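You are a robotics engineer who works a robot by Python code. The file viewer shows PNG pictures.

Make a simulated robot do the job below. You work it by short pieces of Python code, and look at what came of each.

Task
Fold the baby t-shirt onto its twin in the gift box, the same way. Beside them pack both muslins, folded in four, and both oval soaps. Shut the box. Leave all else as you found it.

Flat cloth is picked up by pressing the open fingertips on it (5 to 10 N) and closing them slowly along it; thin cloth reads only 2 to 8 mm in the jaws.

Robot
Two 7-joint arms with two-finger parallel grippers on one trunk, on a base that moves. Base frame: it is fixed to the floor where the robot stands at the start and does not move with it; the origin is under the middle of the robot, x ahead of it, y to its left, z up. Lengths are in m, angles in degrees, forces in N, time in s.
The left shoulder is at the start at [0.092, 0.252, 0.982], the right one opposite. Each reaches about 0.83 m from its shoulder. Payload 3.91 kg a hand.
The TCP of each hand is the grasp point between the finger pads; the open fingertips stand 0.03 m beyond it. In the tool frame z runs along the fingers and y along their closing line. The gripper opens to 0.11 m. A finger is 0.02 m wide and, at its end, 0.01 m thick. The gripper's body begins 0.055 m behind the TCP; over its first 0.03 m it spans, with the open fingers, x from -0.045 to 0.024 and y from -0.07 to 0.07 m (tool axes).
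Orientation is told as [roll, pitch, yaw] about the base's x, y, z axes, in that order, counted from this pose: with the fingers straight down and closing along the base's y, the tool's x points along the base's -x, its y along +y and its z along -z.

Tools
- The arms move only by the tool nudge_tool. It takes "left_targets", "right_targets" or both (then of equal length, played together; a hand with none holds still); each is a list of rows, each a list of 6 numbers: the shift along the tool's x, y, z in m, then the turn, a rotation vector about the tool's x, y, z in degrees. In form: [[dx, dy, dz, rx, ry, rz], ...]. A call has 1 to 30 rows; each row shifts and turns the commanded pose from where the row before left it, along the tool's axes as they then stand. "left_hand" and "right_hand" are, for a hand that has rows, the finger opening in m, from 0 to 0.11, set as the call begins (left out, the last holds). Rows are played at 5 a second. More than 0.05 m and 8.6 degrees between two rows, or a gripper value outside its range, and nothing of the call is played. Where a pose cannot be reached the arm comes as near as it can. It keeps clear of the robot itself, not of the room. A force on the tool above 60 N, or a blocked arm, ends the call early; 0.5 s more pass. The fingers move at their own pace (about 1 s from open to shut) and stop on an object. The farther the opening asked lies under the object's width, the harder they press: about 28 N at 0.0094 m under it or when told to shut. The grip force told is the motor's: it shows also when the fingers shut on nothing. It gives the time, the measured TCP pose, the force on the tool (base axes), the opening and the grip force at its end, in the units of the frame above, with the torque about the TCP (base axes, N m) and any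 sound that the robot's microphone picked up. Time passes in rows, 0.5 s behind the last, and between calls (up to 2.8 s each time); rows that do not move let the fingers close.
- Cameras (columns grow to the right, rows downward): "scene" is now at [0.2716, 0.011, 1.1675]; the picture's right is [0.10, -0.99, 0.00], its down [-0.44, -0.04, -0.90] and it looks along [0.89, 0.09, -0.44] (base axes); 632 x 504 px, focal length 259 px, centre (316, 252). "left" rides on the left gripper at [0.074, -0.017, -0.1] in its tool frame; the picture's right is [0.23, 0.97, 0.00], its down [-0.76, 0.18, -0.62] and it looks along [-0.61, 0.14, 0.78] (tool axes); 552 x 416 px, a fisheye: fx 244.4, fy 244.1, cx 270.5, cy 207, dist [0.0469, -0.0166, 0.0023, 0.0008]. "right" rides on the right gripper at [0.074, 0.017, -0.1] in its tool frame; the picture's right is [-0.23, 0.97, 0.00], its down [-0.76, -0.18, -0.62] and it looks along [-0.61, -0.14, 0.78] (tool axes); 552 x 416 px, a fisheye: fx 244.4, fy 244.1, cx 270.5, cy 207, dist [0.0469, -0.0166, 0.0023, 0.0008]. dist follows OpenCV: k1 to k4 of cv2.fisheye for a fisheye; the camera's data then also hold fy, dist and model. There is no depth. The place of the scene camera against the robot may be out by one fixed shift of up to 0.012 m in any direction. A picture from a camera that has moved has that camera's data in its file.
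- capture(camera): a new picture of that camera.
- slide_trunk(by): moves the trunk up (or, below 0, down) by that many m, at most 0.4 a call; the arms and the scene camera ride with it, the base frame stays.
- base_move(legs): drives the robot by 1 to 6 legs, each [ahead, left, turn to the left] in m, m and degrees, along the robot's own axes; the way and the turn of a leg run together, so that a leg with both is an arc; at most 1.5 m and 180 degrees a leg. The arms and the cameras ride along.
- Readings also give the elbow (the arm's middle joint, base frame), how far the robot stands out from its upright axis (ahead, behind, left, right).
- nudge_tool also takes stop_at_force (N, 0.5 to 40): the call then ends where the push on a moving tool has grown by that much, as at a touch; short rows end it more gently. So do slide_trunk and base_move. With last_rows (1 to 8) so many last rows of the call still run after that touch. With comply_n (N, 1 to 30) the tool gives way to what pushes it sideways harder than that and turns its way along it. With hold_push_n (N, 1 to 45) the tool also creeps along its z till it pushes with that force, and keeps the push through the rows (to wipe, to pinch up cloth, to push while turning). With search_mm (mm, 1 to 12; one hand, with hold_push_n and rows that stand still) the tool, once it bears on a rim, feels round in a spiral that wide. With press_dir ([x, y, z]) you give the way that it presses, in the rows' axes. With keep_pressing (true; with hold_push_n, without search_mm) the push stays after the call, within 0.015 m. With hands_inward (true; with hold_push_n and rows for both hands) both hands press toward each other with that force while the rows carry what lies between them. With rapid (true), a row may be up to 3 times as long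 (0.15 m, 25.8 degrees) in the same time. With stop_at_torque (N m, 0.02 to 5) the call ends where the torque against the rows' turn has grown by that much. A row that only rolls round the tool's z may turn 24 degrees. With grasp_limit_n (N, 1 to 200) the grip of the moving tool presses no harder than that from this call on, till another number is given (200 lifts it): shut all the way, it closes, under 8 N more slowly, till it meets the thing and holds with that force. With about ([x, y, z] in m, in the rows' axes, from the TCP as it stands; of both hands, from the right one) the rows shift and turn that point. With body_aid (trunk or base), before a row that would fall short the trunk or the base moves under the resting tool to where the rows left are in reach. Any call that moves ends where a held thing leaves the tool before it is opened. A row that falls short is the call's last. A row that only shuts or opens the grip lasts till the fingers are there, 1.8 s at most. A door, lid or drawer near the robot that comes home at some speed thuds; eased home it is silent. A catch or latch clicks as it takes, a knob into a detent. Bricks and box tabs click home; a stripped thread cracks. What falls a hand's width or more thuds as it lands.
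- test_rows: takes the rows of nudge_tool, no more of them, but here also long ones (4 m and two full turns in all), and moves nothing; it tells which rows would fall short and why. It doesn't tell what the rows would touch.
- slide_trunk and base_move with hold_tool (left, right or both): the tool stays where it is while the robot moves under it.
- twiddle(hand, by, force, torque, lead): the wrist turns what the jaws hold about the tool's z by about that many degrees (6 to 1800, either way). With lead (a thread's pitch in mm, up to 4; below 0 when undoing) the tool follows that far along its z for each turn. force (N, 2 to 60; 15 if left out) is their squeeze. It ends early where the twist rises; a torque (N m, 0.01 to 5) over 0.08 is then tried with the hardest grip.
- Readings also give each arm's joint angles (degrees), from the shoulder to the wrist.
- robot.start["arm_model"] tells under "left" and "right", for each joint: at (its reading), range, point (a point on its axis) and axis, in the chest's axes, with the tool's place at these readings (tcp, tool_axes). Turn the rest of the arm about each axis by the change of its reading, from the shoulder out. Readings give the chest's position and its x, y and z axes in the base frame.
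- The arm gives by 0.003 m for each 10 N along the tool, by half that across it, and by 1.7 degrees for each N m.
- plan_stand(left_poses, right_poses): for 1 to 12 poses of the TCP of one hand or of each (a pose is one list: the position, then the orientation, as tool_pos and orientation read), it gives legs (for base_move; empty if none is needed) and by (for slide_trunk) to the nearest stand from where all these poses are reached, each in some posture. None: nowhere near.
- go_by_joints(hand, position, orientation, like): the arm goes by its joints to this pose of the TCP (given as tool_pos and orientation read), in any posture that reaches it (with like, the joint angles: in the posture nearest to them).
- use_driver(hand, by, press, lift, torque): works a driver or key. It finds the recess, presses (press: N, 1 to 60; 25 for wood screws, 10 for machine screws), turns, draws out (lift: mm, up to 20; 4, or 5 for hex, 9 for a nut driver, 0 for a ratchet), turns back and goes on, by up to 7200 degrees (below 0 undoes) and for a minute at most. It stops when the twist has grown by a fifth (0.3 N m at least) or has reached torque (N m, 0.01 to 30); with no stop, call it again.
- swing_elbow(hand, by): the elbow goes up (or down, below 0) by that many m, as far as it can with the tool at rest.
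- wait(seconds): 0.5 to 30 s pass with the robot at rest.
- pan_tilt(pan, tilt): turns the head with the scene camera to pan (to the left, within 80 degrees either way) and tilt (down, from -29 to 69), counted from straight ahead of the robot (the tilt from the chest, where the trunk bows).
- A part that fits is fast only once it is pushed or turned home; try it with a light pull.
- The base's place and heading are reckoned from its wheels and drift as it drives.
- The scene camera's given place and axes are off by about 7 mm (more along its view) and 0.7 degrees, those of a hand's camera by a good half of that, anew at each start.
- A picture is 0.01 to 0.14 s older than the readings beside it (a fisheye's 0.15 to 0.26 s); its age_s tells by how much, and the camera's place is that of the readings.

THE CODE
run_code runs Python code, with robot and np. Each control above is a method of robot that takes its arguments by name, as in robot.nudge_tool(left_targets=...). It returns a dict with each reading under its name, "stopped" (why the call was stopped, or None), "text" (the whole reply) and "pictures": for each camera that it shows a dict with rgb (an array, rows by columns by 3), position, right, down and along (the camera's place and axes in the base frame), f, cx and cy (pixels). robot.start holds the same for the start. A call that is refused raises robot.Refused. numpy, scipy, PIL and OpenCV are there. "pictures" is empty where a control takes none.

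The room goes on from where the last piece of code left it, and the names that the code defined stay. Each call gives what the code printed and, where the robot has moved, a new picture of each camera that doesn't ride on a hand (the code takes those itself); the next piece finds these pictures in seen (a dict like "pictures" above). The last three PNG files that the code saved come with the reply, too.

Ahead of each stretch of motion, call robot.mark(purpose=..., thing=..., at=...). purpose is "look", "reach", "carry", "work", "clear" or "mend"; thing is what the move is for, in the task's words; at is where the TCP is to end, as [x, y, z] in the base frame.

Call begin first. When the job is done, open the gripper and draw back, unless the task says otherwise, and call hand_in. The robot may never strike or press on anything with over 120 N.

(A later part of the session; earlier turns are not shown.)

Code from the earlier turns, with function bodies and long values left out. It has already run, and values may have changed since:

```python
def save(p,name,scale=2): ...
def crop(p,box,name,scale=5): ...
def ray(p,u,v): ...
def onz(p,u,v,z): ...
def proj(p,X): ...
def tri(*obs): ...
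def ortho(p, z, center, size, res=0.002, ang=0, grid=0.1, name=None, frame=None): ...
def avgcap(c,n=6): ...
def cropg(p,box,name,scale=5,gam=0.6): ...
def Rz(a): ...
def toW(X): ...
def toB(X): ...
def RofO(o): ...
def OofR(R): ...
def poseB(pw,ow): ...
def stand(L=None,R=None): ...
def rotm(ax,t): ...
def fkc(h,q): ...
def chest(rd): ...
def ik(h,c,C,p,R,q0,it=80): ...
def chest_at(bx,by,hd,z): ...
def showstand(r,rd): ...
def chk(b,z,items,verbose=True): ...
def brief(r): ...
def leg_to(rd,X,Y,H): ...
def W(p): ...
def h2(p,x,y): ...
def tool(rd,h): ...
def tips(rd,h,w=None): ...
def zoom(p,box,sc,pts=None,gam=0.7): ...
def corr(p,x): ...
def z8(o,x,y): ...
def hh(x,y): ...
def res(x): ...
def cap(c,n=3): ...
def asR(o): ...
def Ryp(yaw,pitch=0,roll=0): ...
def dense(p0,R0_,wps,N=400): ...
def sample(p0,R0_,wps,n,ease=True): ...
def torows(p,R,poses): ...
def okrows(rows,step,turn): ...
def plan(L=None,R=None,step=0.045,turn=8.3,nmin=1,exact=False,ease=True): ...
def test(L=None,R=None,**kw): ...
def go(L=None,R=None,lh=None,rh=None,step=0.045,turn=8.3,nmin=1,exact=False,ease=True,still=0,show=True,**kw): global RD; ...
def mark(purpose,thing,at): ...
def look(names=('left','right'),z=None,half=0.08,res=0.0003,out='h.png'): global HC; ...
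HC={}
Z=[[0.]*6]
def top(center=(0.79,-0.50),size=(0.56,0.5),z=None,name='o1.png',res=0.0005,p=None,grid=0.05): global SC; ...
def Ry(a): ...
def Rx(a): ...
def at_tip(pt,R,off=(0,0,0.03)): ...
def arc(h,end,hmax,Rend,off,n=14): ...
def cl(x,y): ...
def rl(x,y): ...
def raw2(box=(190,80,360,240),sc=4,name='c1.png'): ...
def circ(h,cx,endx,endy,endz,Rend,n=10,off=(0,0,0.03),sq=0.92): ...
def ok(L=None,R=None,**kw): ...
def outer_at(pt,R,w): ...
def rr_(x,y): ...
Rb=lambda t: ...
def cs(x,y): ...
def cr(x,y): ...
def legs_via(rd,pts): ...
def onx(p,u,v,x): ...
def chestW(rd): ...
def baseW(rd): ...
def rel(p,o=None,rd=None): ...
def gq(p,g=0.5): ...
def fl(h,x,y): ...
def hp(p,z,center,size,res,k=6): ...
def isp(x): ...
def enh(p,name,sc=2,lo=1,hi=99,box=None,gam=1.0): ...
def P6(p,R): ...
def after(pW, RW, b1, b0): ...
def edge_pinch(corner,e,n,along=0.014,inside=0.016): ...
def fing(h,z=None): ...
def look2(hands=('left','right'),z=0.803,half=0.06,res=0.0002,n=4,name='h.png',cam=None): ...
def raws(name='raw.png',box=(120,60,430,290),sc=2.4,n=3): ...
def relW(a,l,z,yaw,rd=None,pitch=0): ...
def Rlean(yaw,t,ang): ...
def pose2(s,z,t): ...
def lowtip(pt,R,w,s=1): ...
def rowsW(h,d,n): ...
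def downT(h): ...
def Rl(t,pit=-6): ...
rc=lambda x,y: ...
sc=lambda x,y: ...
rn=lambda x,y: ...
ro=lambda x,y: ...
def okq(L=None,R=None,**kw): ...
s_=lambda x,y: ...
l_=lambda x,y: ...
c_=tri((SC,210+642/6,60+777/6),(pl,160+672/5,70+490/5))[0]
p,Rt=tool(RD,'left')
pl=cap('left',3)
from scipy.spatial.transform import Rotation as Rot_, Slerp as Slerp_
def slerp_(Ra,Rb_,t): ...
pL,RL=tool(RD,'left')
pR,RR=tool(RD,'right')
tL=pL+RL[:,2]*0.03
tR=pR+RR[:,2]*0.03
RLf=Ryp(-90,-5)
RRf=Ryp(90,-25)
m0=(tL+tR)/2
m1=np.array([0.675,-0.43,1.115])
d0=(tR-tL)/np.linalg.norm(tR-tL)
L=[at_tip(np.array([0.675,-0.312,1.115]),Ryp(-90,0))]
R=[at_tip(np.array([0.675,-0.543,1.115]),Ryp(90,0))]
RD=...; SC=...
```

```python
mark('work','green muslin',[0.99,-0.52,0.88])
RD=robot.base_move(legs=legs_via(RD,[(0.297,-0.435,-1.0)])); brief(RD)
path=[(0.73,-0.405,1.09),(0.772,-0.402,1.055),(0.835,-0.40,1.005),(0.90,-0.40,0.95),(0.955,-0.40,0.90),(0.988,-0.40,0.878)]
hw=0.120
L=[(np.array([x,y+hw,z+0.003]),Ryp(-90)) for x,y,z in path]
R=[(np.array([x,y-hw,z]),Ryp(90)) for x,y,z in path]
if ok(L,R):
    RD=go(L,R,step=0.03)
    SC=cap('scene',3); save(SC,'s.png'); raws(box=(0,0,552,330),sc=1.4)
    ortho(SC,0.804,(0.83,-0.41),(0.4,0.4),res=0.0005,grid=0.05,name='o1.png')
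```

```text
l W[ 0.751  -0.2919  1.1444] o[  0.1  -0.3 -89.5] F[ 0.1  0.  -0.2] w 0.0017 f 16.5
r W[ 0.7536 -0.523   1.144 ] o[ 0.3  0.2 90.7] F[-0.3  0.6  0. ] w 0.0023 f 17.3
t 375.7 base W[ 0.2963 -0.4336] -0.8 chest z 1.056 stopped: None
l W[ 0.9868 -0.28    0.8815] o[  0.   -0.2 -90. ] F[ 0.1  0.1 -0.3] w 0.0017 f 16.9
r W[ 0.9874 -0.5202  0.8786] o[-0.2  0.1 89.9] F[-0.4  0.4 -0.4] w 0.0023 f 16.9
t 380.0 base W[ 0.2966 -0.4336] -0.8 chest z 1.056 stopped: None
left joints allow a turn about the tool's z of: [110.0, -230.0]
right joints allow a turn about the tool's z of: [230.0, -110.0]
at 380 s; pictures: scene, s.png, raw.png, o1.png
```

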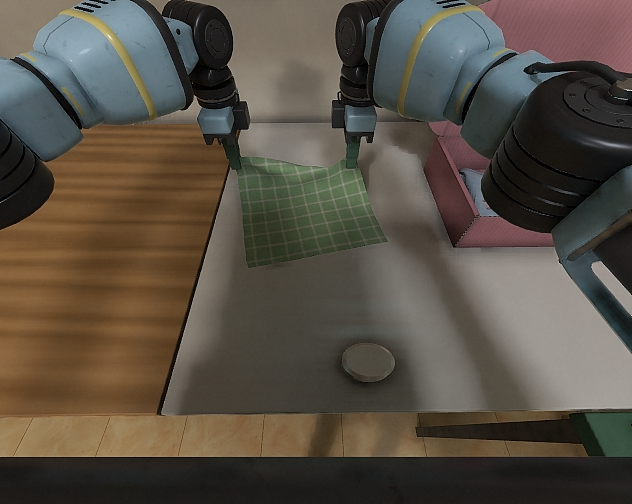

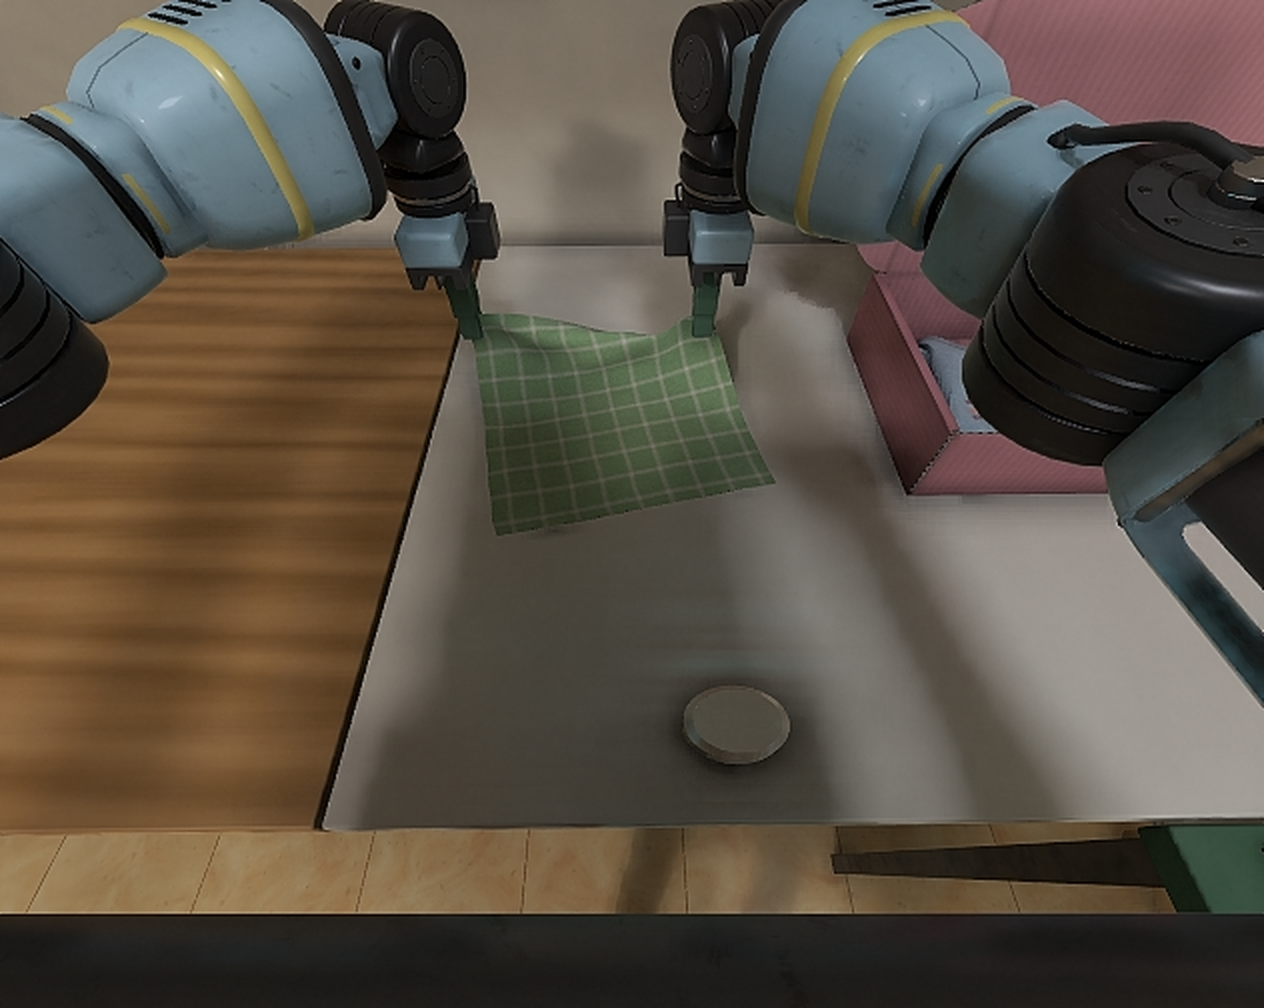

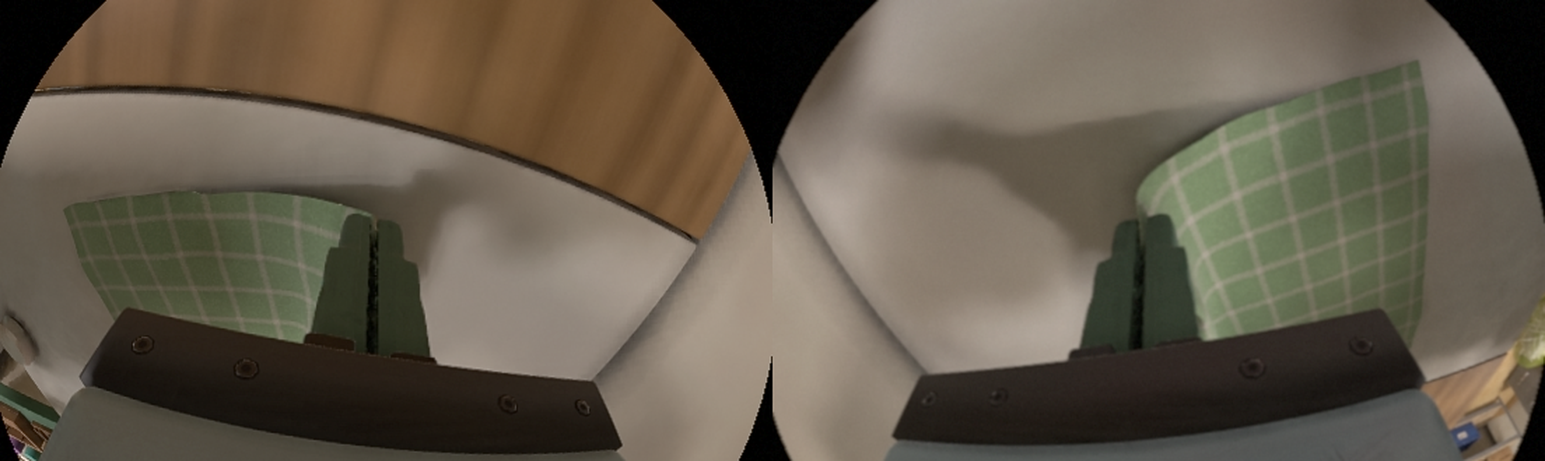

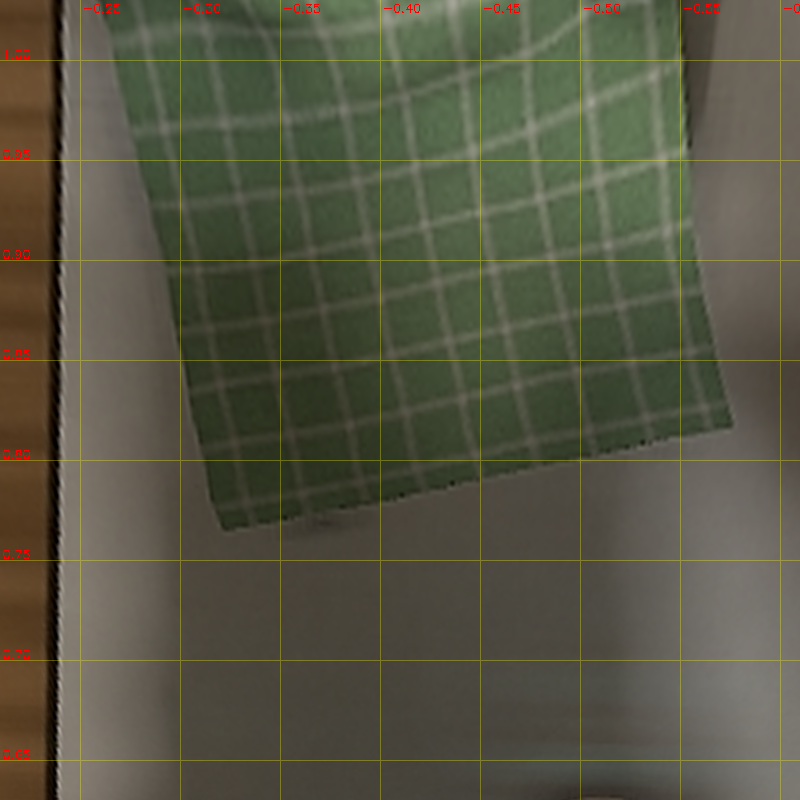

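```python
cA=(onz(HC['left'],64/1.4,208/1.4,0.804)+onz(SC,*hh(497,535),0.804))[:2]/2; cB=(onz(HC['right'],(1419-773)/1.4,61/1.4,0.804)+onz(SC,*hh(775,483),0.804))[:2]/2
print(onz(HC['left'],64/1.4,208/1.4,0.804),onz(HC['right'],(1419-773)/1.4,61/1.4,0.804),cA,cB)
uu=(cB-cA)/np.linalg.norm(cB-cA); vv=np.array([-uu[1],uu[0]]); ang=np.degrees(np.arctan2(vv[1],vv[0])); print(ang)
gl=cA+0.0146*uu; gr=cB-0.014*uu
pl_=[(0.20,0.875,0),(0.16,0.897,0),(0.11,0.897,4),(0.065,0.872,8),(0.03,0.838,10),(0.022,0.824,10)]
pr_=[(0.168,0.858,0),(0.148,0.866,0),(0.118,0.866,4),(0.088,0.852,8),(0.064,0.832,10),(0.058,0.822,10)]
aa=[4,8,ang,ang,ang,ang]
L=[at_tip(np.array([*(gl+vv*s),z+0.003]),Rlean(-90,t,a_)) for (s,z,t),a_ in zip(pl_,aa)]
R=[at_tip(np.array([*(gr+vv*s),z]),Rlean(90,t,a_)) for (s,z,t),a_ in zip(pr_,aa)]
print([round(float(np.linalg.norm(l[0]-r[0])),4) for l,r in zip(L,R)])
if ok(L,R):
    mark('work','green muslin',R[-1][0])
    RD=go(L,R,step=0.022)
    SC=cap('scene',3); save(SC,'s.png'); raws(box=(60,0,500,300),sc=1.7)
    look2(z=0.806,half=0.08,res=0.00025)
```

```text
[ 0.7671 -0.3237  0.804 ] [ 0.823  -0.5796  0.804 ] [ 0.7661 -0.3228] [ 0.8197 -0.5778]
11.88055293626622
[0.235, 0.2348, 0.2346, 0.2343, 0.2346, 0.2348]
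l W[ 0.7863 -0.3332  0.8564] o[ 10.1   0.1 -78.1] F[-0.1  0.1  0.1] w 0.0017 f 17.0
r W[ 0.8682 -0.553   0.8516] o[ -9.7  -0.2 101.9] F[-0.2  0.1  0. ] w 0.0023 f 16.2
t 383.8 base W[ 0.2966 -0.4336] -0.8 chest z 1.055 stopped: None
left joints allow a turn about the tool's z of: [170.0, -170.0]
right joints allow a turn about the tool's z of: [210.0, -130.0]
at 384 s; pictures: scene, s.png, raw.png, h.png
```

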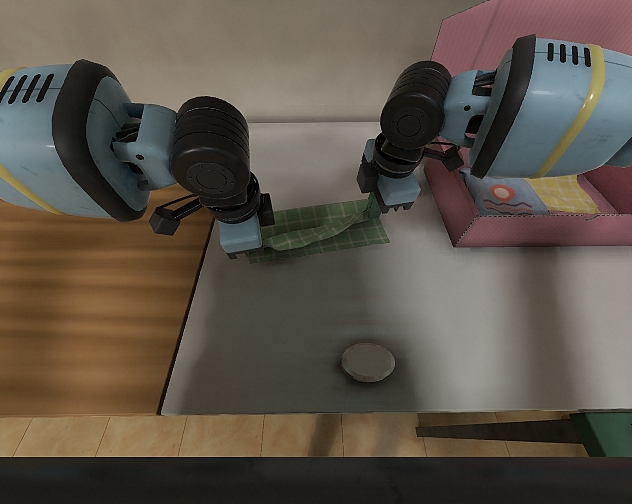

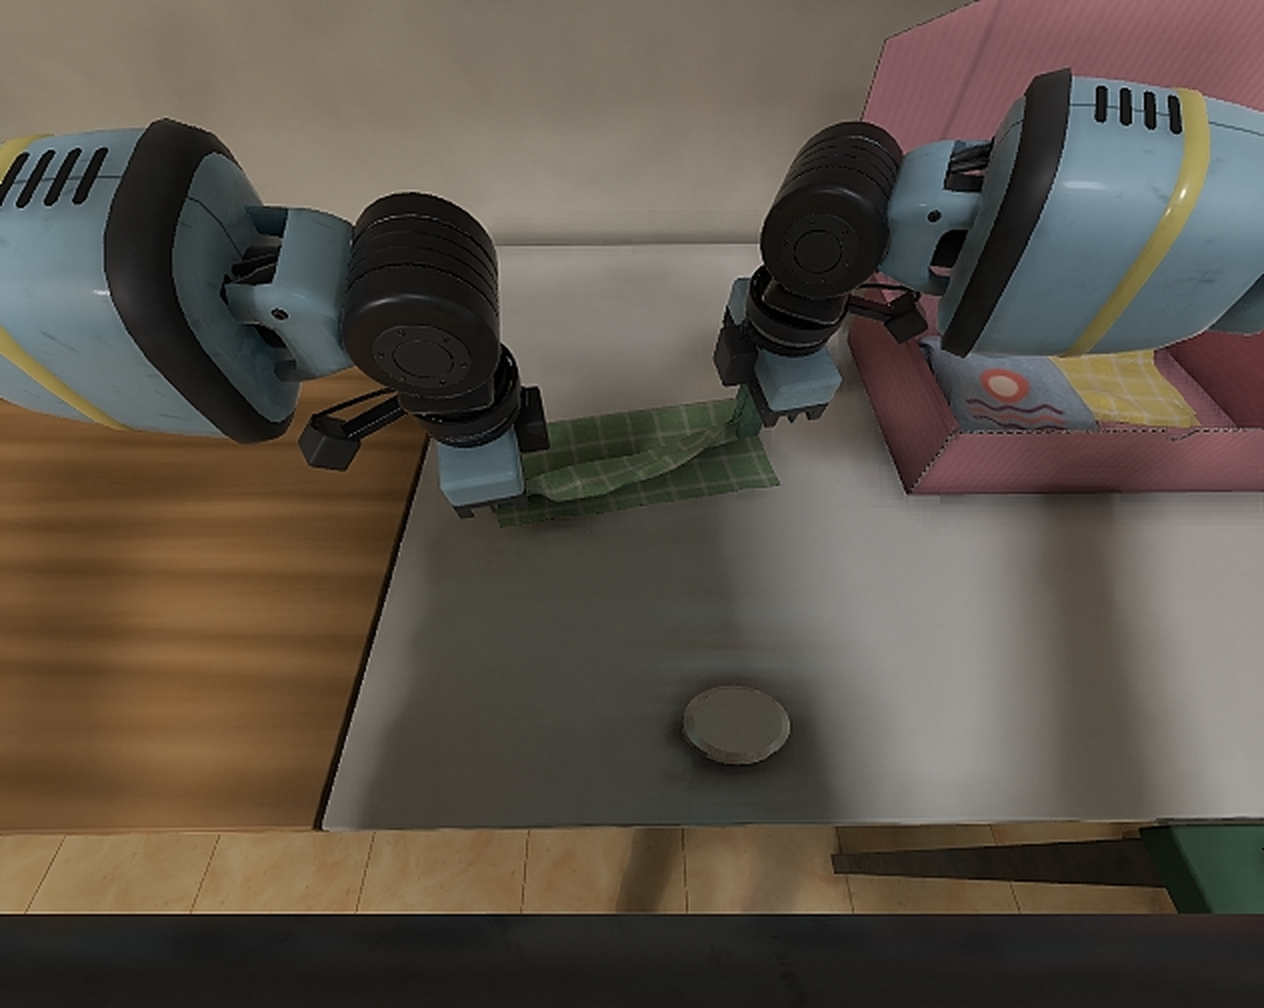

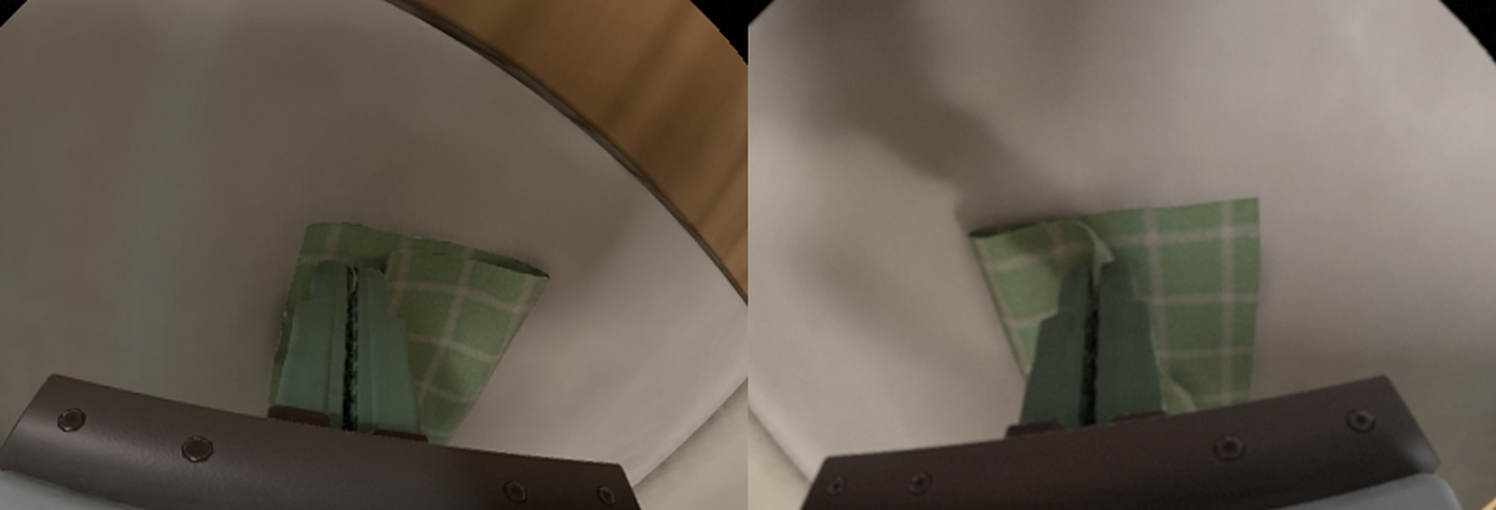

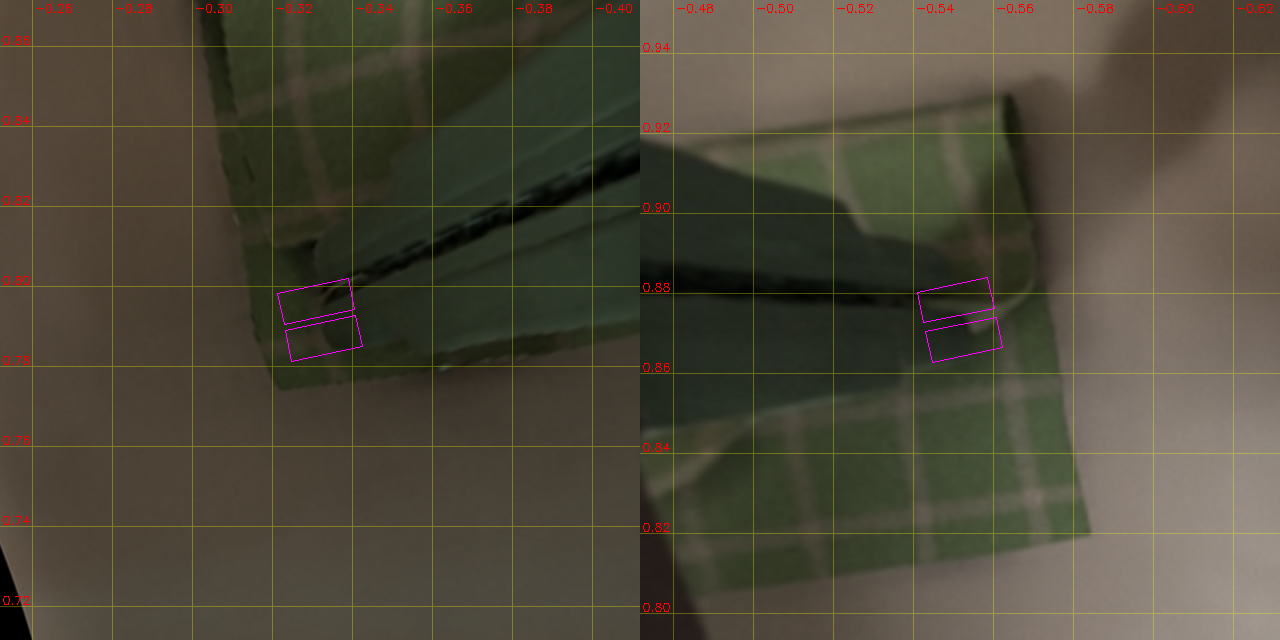

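```python
SC=cap('scene',10); pr=cap('right',10); pl=cap('left',10)
enh(SC,'c1.png',sc=9,box=(240,185,400,275),gam=0.8); enh(pr,'c2.png',sc=6,box=(170,100,380,260),gam=0.8); enh(pl,'c3.png',sc=6,box=(200,110,400,270),gam=0.8)
```

```text
at 384 s; pictures: c1.png, c2.png, c3.png
```

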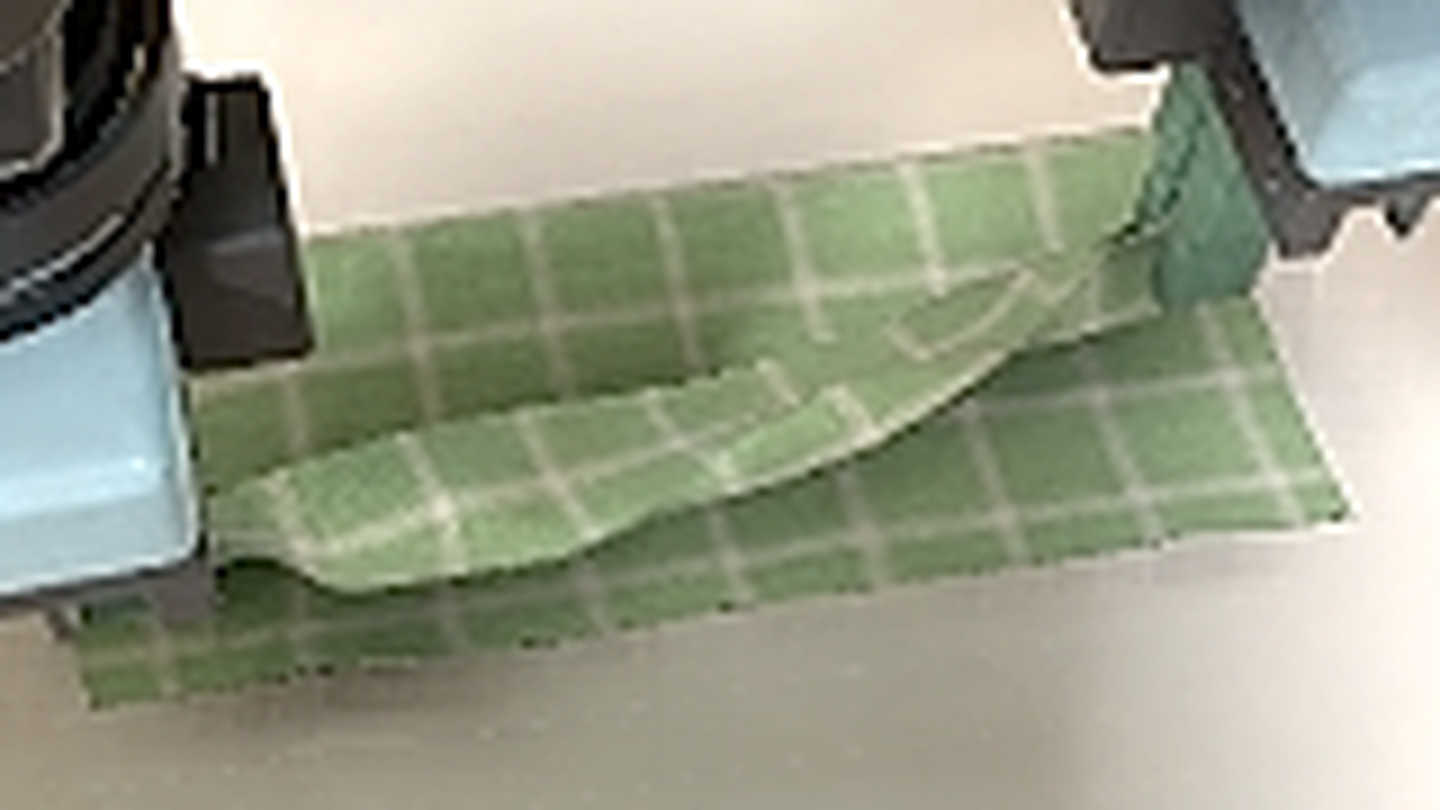

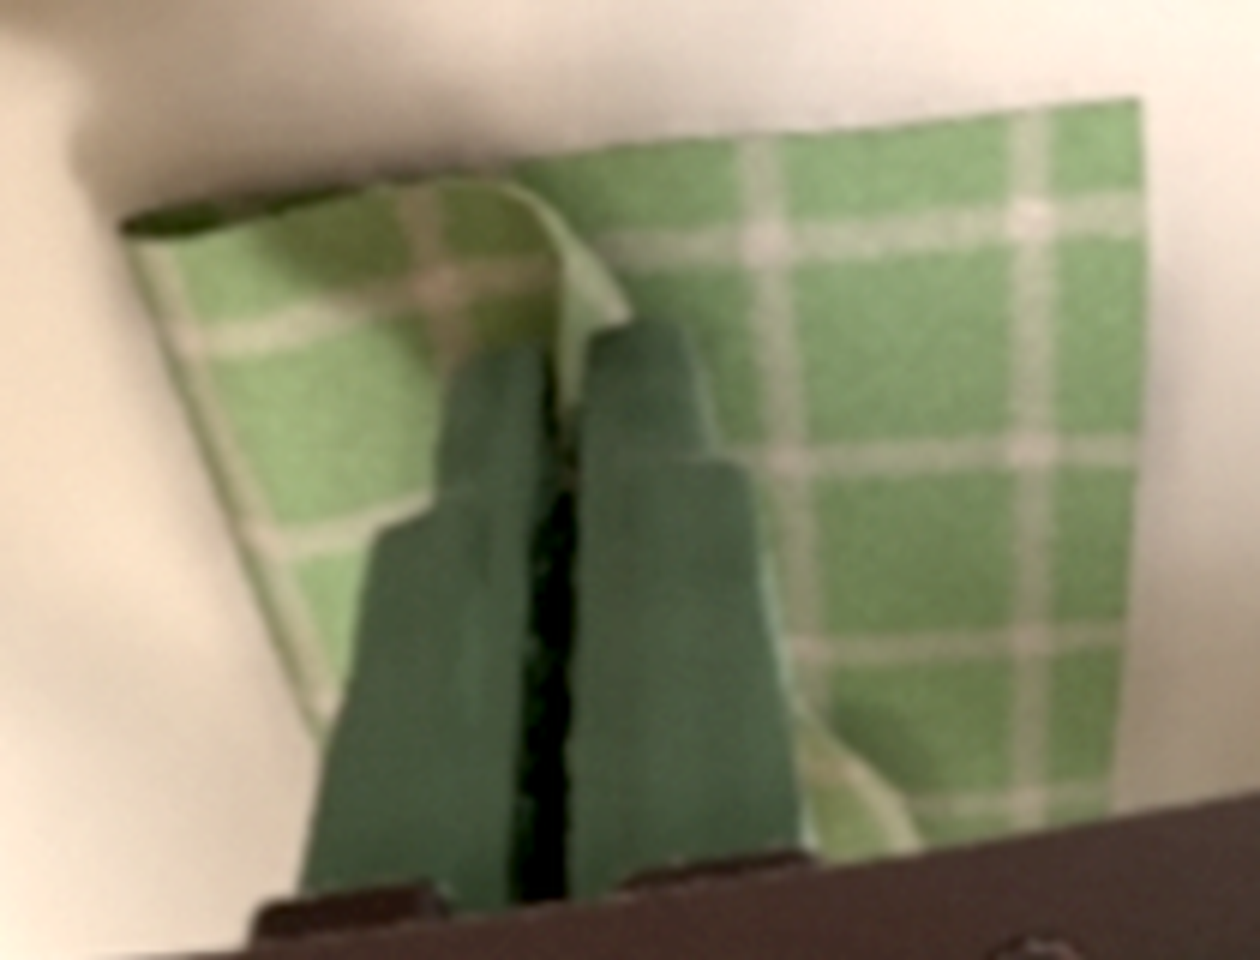

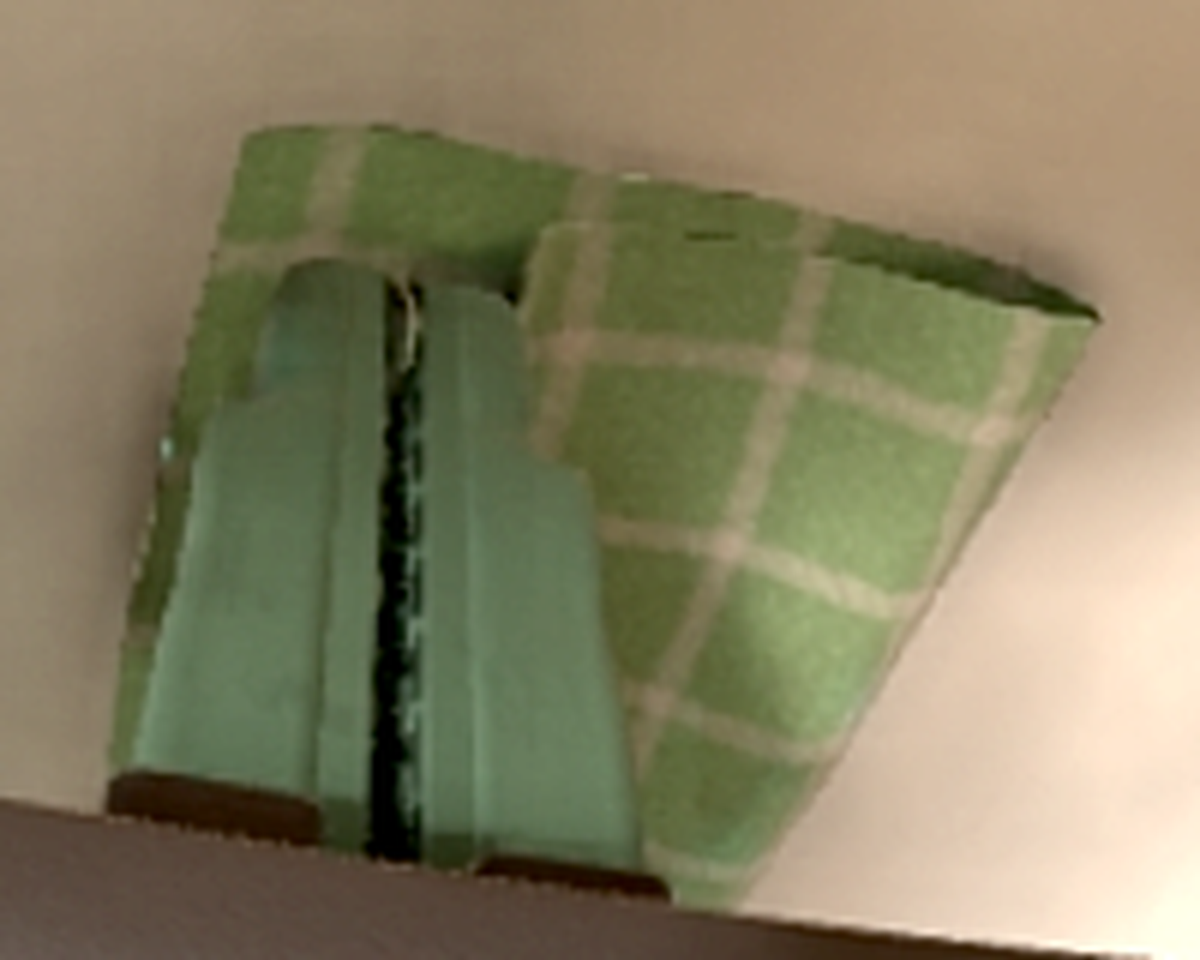

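```python
mark('clear','green muslin',[0.845,-0.56,0.88])
R=[at_tip(np.array([*(gr+vv*s),z]),Rlean(90,t,ang)) for s,z,t in ((0.056,0.824,10),(0.052,0.828,10))]
RD=go(None,R,rh=0.022,nmin=4,show=False)
R=[at_tip(np.array([*(gr+vv*s),z]),Rlean(90,t,ang)) for s,z,t in ((0.04,0.84,8),(0.028,0.865,4))]
RD=go(None,R,step=0.012)
SC=cap('scene',10); pr=cap('right',10)
enh(SC,'c1.png',sc=9,box=(240,185,400,275),gam=0.8); enh(pr,'c2.png',sc=5,box=(160,60,400,260),gam=0.8)
```

```text
l W[ 0.7862 -0.3331  0.8565] o[ 10.1   0.1 -78.1] F[-0.   0.3  0.1] w 0.0017 f 16.0
r W[ 0.8424 -0.5585  0.8945] o[ -4.3  -0.1 101.8] F[-0.8 -0.  -0.4] w 0.0222 f 0.1
t 386.3 base W[ 0.2966 -0.4336] -0.8 chest z 1.055 stopped: None
right joints allow a turn about the tool's z of: [210.0, -130.0]
at 386 s; pictures: scene, c1.png, c2.png
```

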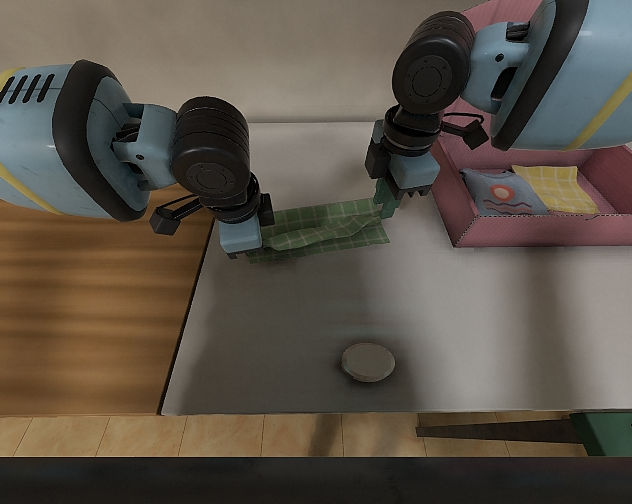

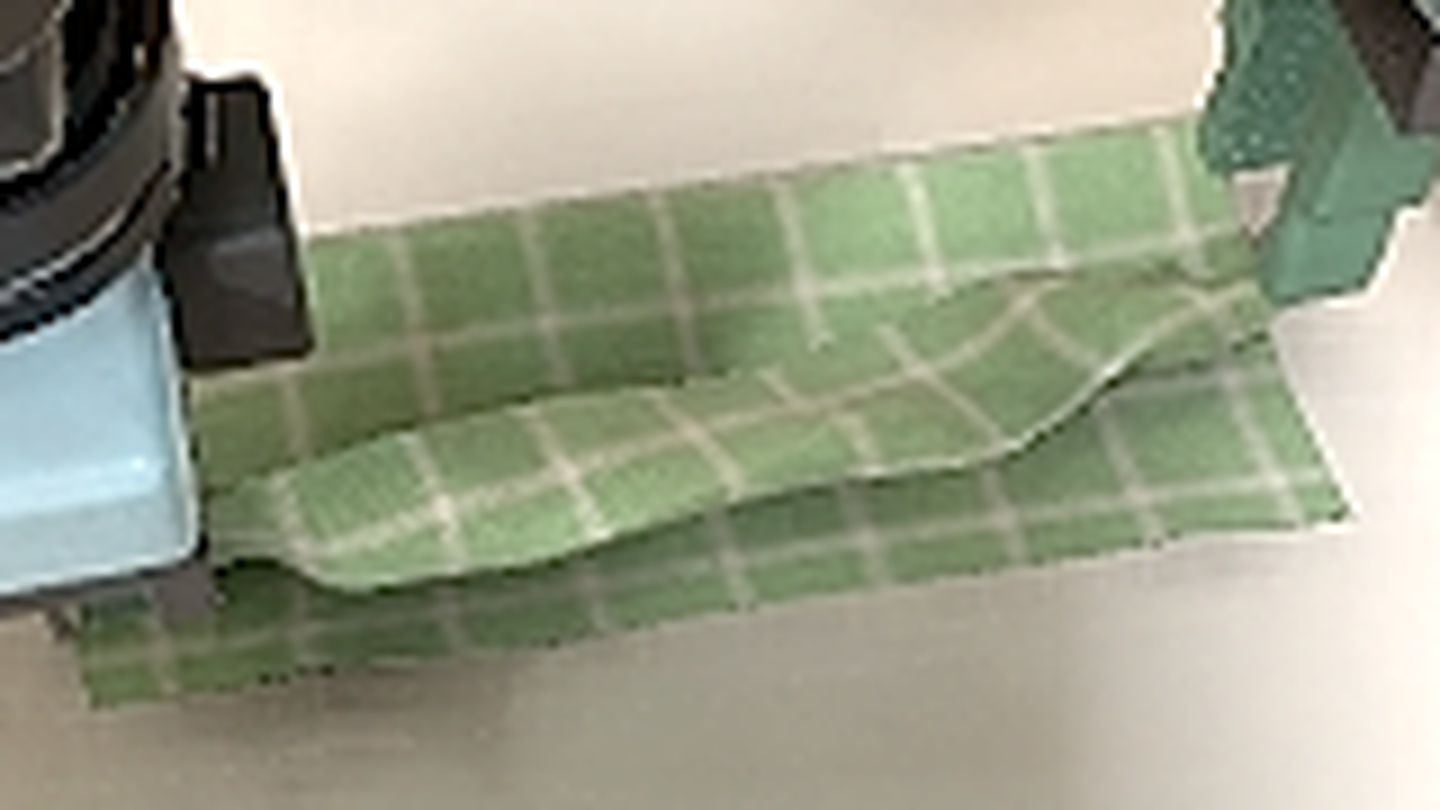

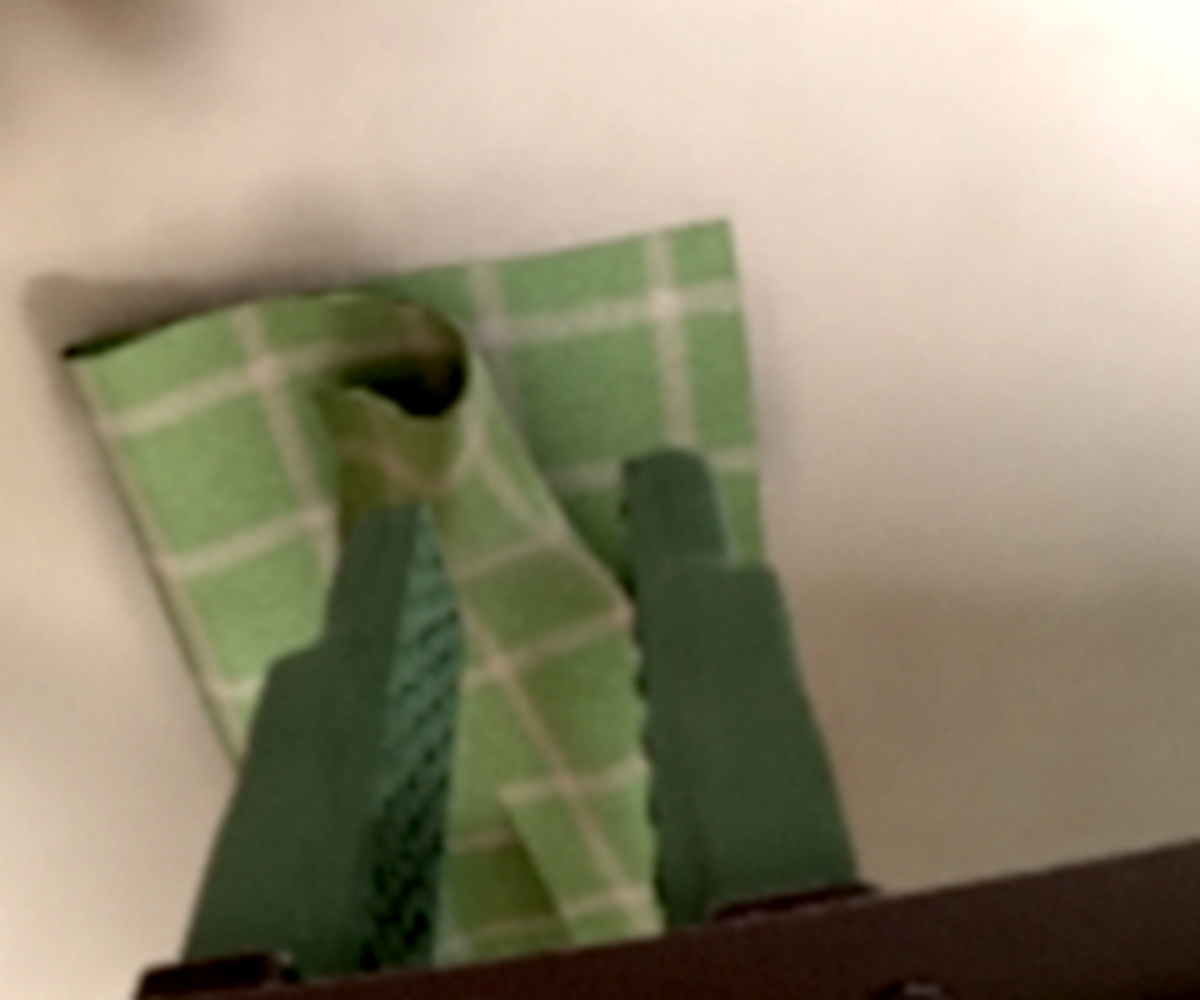

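```python
pr=HC['right']=pr
tipc=tri((pr,160+320/5,60+392/5),(SC,240+1185/9,185+270/9)); print(tipc)
cA=np.array([0.774,-0.321]); cB=np.array([0.819,-0.584]); uu=(cB-cA)/np.linalg.norm(cB-cA); vv=np.array([-uu[1],uu[0]]); ang=np.degrees(np.arctan2(vv[1],vv[0]))
def su(p): return round(float((np.array(p[:2])-cA)@vv),4), round(float((np.array(p[:2])-cA)@uu),4)
def P_(s,u_,z): return np.array([*(cA+vv*s+uu*u_),z])
print(ang,'tip',su(tipc[0]),'tip on z',su(onz(pr,160+320/5,60+392/5,0.809)),'left tips',su(tips(RD,'left')),tips(RD,'left'),'right tips',su(tips(RD,'right')))
for nm,q in dict(e1=(1030,272),e2=(880,325),e3=(765,368),fold=(1035,148)).items(): print(nm,su(onz(SC,240+q[0]/9,185+q[1]/9,0.82 if nm!='fold' else 0.808)))
```

```text
(array([ 0.8838, -0.5546,  0.8059]), [0.0019, 0.0019])
Traceback (most recent call last):
  File "code163", line 6, in <module>
    print(ang,'tip',su(tipc[0]),'tip on z',su(onz(pr,160+320/5,60+392/5,0.809)),'left tips',su(tips(RD,'left')),tips(RD,'left'),'right tips',su(tips(RD,'right')))
                                                                                            ~~^^^^^^^^^^^^^^^^^
  File "code163", line 4, in su
    def su(p): return round(float((np.array(p[:2])-cA)@vv),4), round(float((np.array(p[:2])-cA)@uu),4)
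                                   ~~~~~~~~~~~~~~~^~~
ValueError: operands could not be broadcast together with shapes (2,3) (2,)
at 386 s; pictures: none, as the robot has not moved
```

```python
def tipc_(h):
    p,Rt=tool(RD,h); return p+Rt[:,2]*0.03
print(ang,'tip',su(tipc[0]),'tip on z',su(onz(pr,160+320/5,60+392/5,0.809)),'left tips',su(tipc_('left')),tipc_('left'),'right tips',su(tipc_('right')))
for nm,q in dict(e1=(1030,272),e2=(880,325),e3=(765,368),fold=(1035,148)).items(): print(nm,su(onz(SC,240+q[0]/9,185+q[1]/9,0.82 if nm!='fold' else 0.808)))
print('e2',tri((pr,160+500/5,60+795/5),(SC,240+765/9,185+368/9)))
```

```text
9.709437408098651 tip (0.0688, 0.2487) tip on z (0.0695, 0.2487) left tips (0.0152, 0.0137) [ 0.7913 -0.332   0.827 ] right tips (0.0296, 0.2455)
e1 (0.0603, 0.2099)
e2 (0.0518, 0.1746)
e3 (0.0448, 0.1482)
fold (0.1082, 0.226)
e2 (array([ 0.8587, -0.4603,  0.8024]), [0.0004, 0.0004])
at 386 s; pictures: none, as the robot has not moved
```

```python
Rv=Rlean(90,0,ang)
R=[at_tip(P_(0.075,0.236,0.85),Rv),at_tip(P_(0.088,0.234,0.828),Rv),at_tip(P_(0.087,0.234,0.8115),Rv)]
mark('mend','green muslin',[0.81,-0.56,0.84])
RD=go(None,R,rh=0.0,step=0.015,show=False)
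R=[at_tip(P_(0.06,0.237,0.809),Rv),at_tip(P_(0.02,0.242,0.809),Rv),at_tip(P_(-0.02,0.247,0.812),Rv),at_tip(P_(-0.035,0.25,0.84),Rv)]
L=[at_tip(P_(0.003,0.0137,0.824),Rlean(-90,10,ang))]
RD=go(L,R,step=0.014)
SC=cap('scene',10); pr=cap('right',10); pl=cap('left',6)
enh(SC,'c1.png',sc=8,box=(235,185,410,285),gam=0.8); enh(pr,'c2.png',sc=4,box=(100,60,400,280),gam=0.8); enh(pl,'c3.png',sc=5,box=(200,110,420,270),gam=0.8)
```

```text
l W[ 0.7743 -0.3347  0.8535] o[ 10.    0.1 -80.2] F[-0.   0.1  0.2] w 0.0017 f 16.8
r W[ 0.7821 -0.5742  0.8703] o[-0.3  0.2 99.7] F[ 0.1  0.5 -0.4] w 0.0000 f 15.0
t 391.7 base W[ 0.2966 -0.4336] -0.8 chest z 1.054 stopped: None
left joints allow a turn about the tool's z of: [170.0, -170.0]
right joints allow a turn about the tool's z of: [200.0, -140.0]
at 392 s; pictures: scene, c1.png, c2.png, c3.png
```

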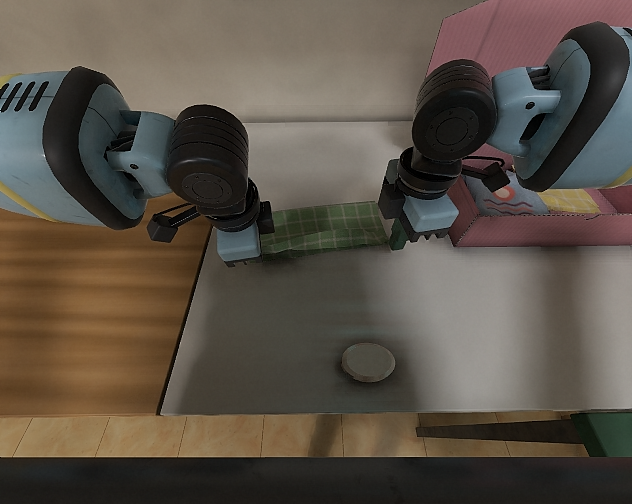

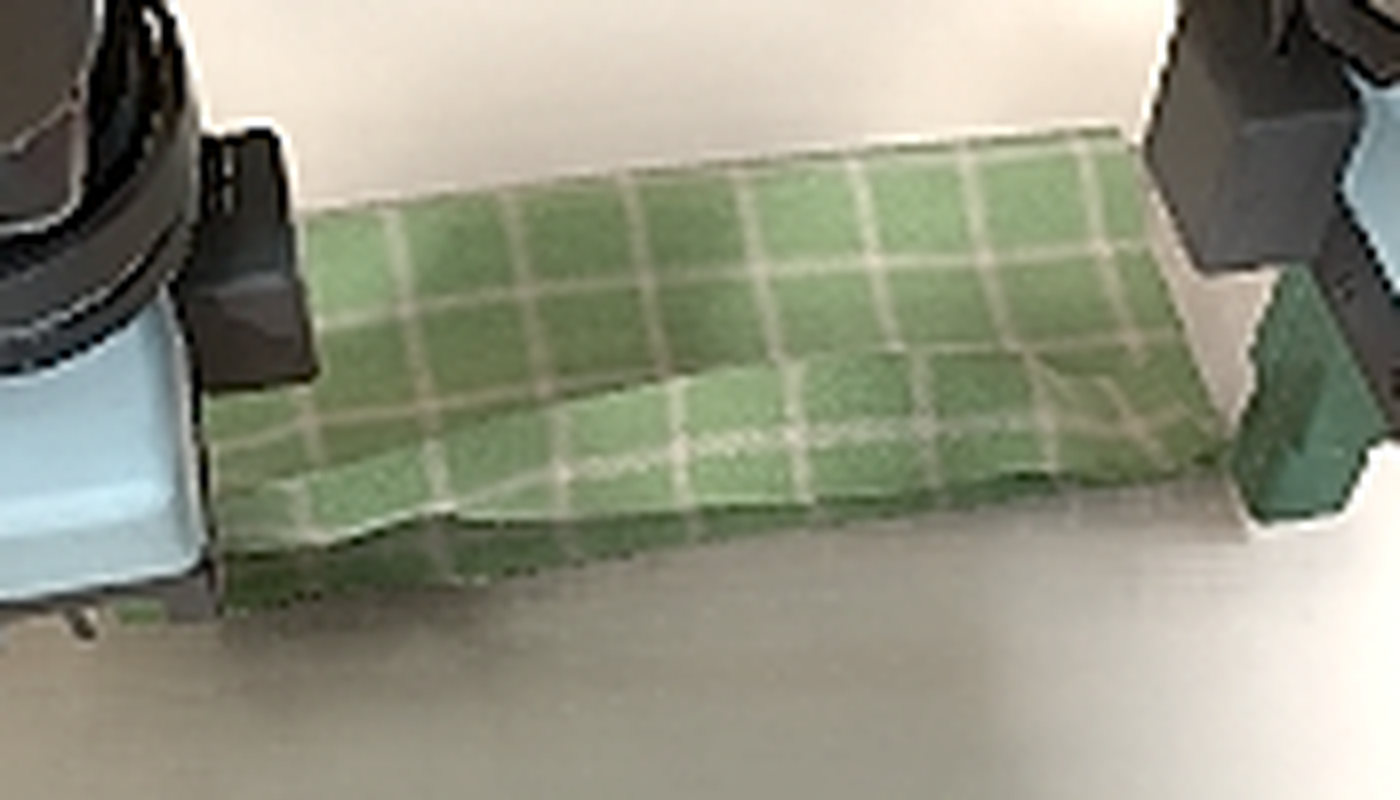

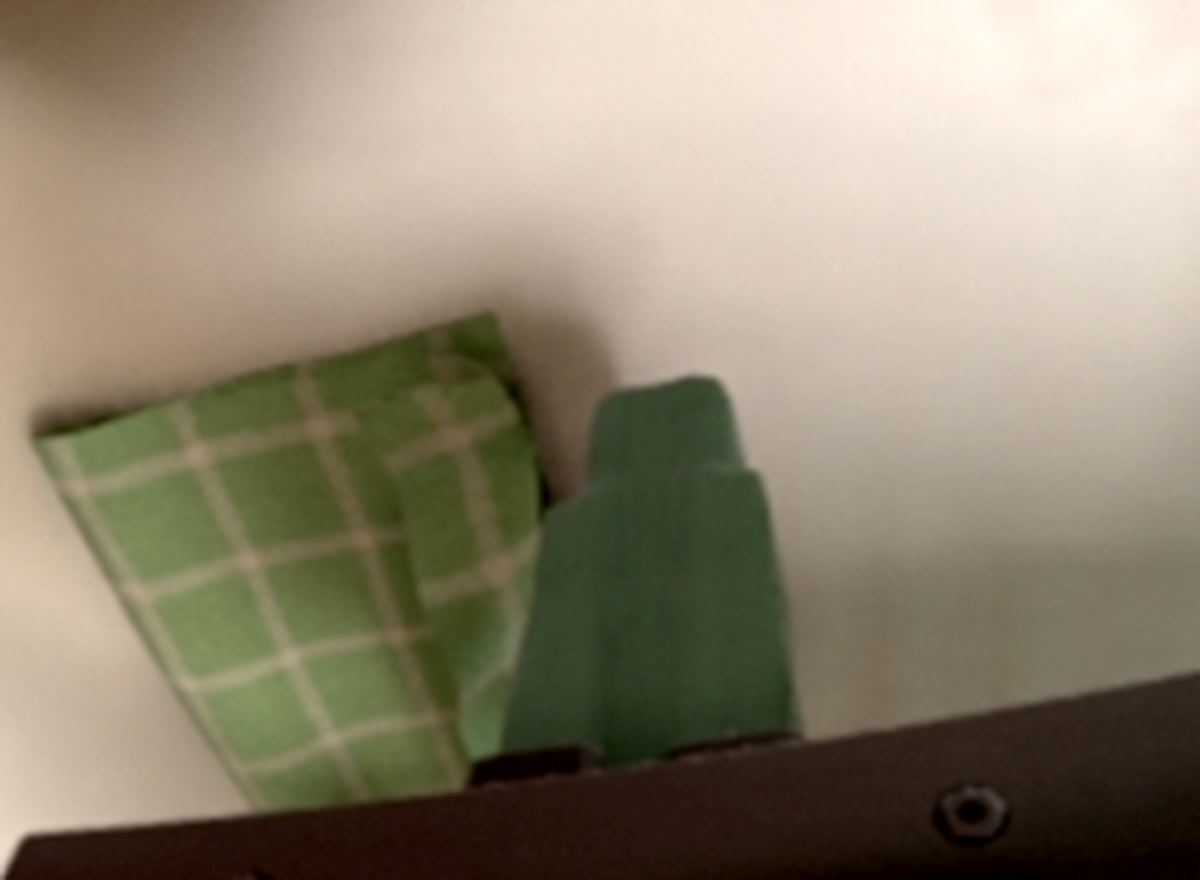

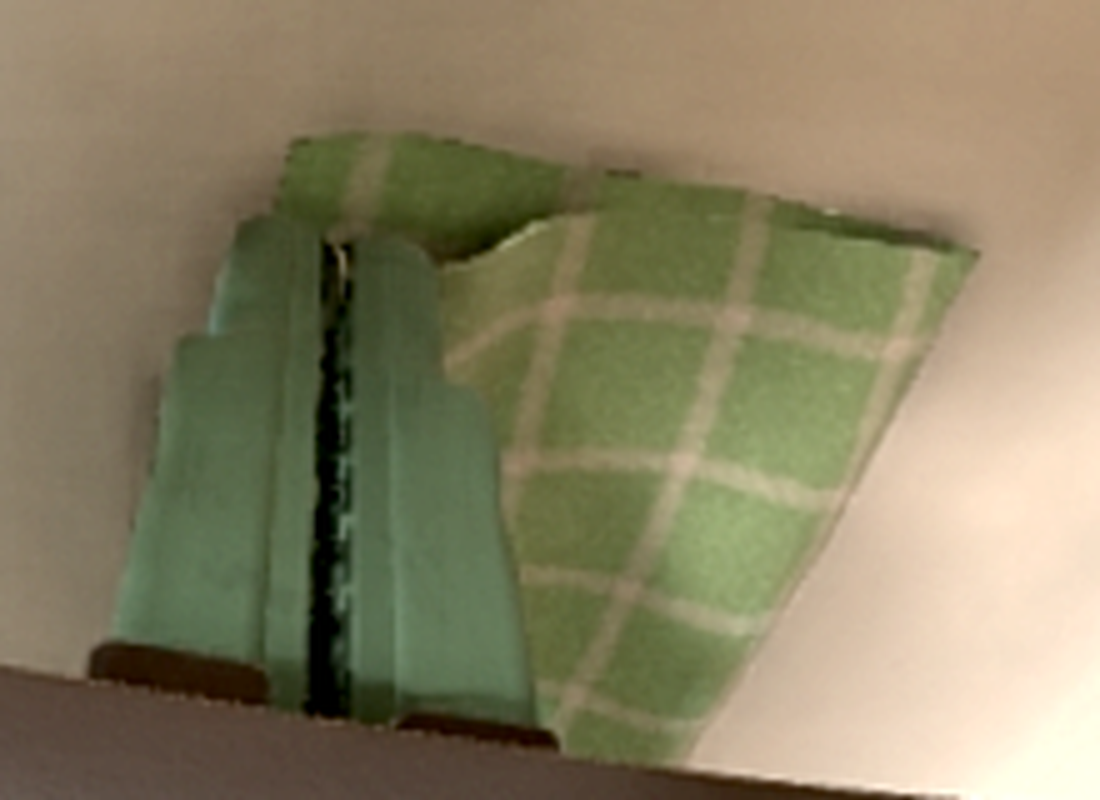

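```python
for nm,a_,b_ in (('line1 end',(390,465),(1105,380)),('line2 end',(422,597),(1030,358)),('x1',(455,437),(1135,432)),('x2',(497,575),(1048,420)),('low corner',(493,313),(1235,470))):
    q=tri((pr,100+a_[0]/4,60+a_[1]/4),(SC,235+b_[0]/8,185+b_[1]/8)); print(nm,su(q[0]),q)
look2(hands=('right',),z=0.812,half=0.11,res=0.00025)
enh(pr,'c2.png',sc=9,box=(170,125,260,235),gam=0.9)
```

```text
line1 end (0.0252, 0.2386) (array([ 0.8391, -0.5519,  0.8037]), [0.0013, 0.0013])
line2 end (0.0227, 0.2166) (array([ 0.8329, -0.5307,  0.8202]), [0.0015, 0.0015])
x1 (0.0099, 0.241) (array([ 0.8244, -0.5569,  0.8024]), [0.0016, 0.0016])
x2 (0.0069, 0.2164) (array([ 0.8173, -0.5332,  0.817 ]), [0.0017, 0.0017])
low corner (-0.0036, 0.2624) (array([ 0.8147, -0.5802,  0.7981]), [0.0006, 0.0006])
at 392 s; pictures: h.png, c2.png
```

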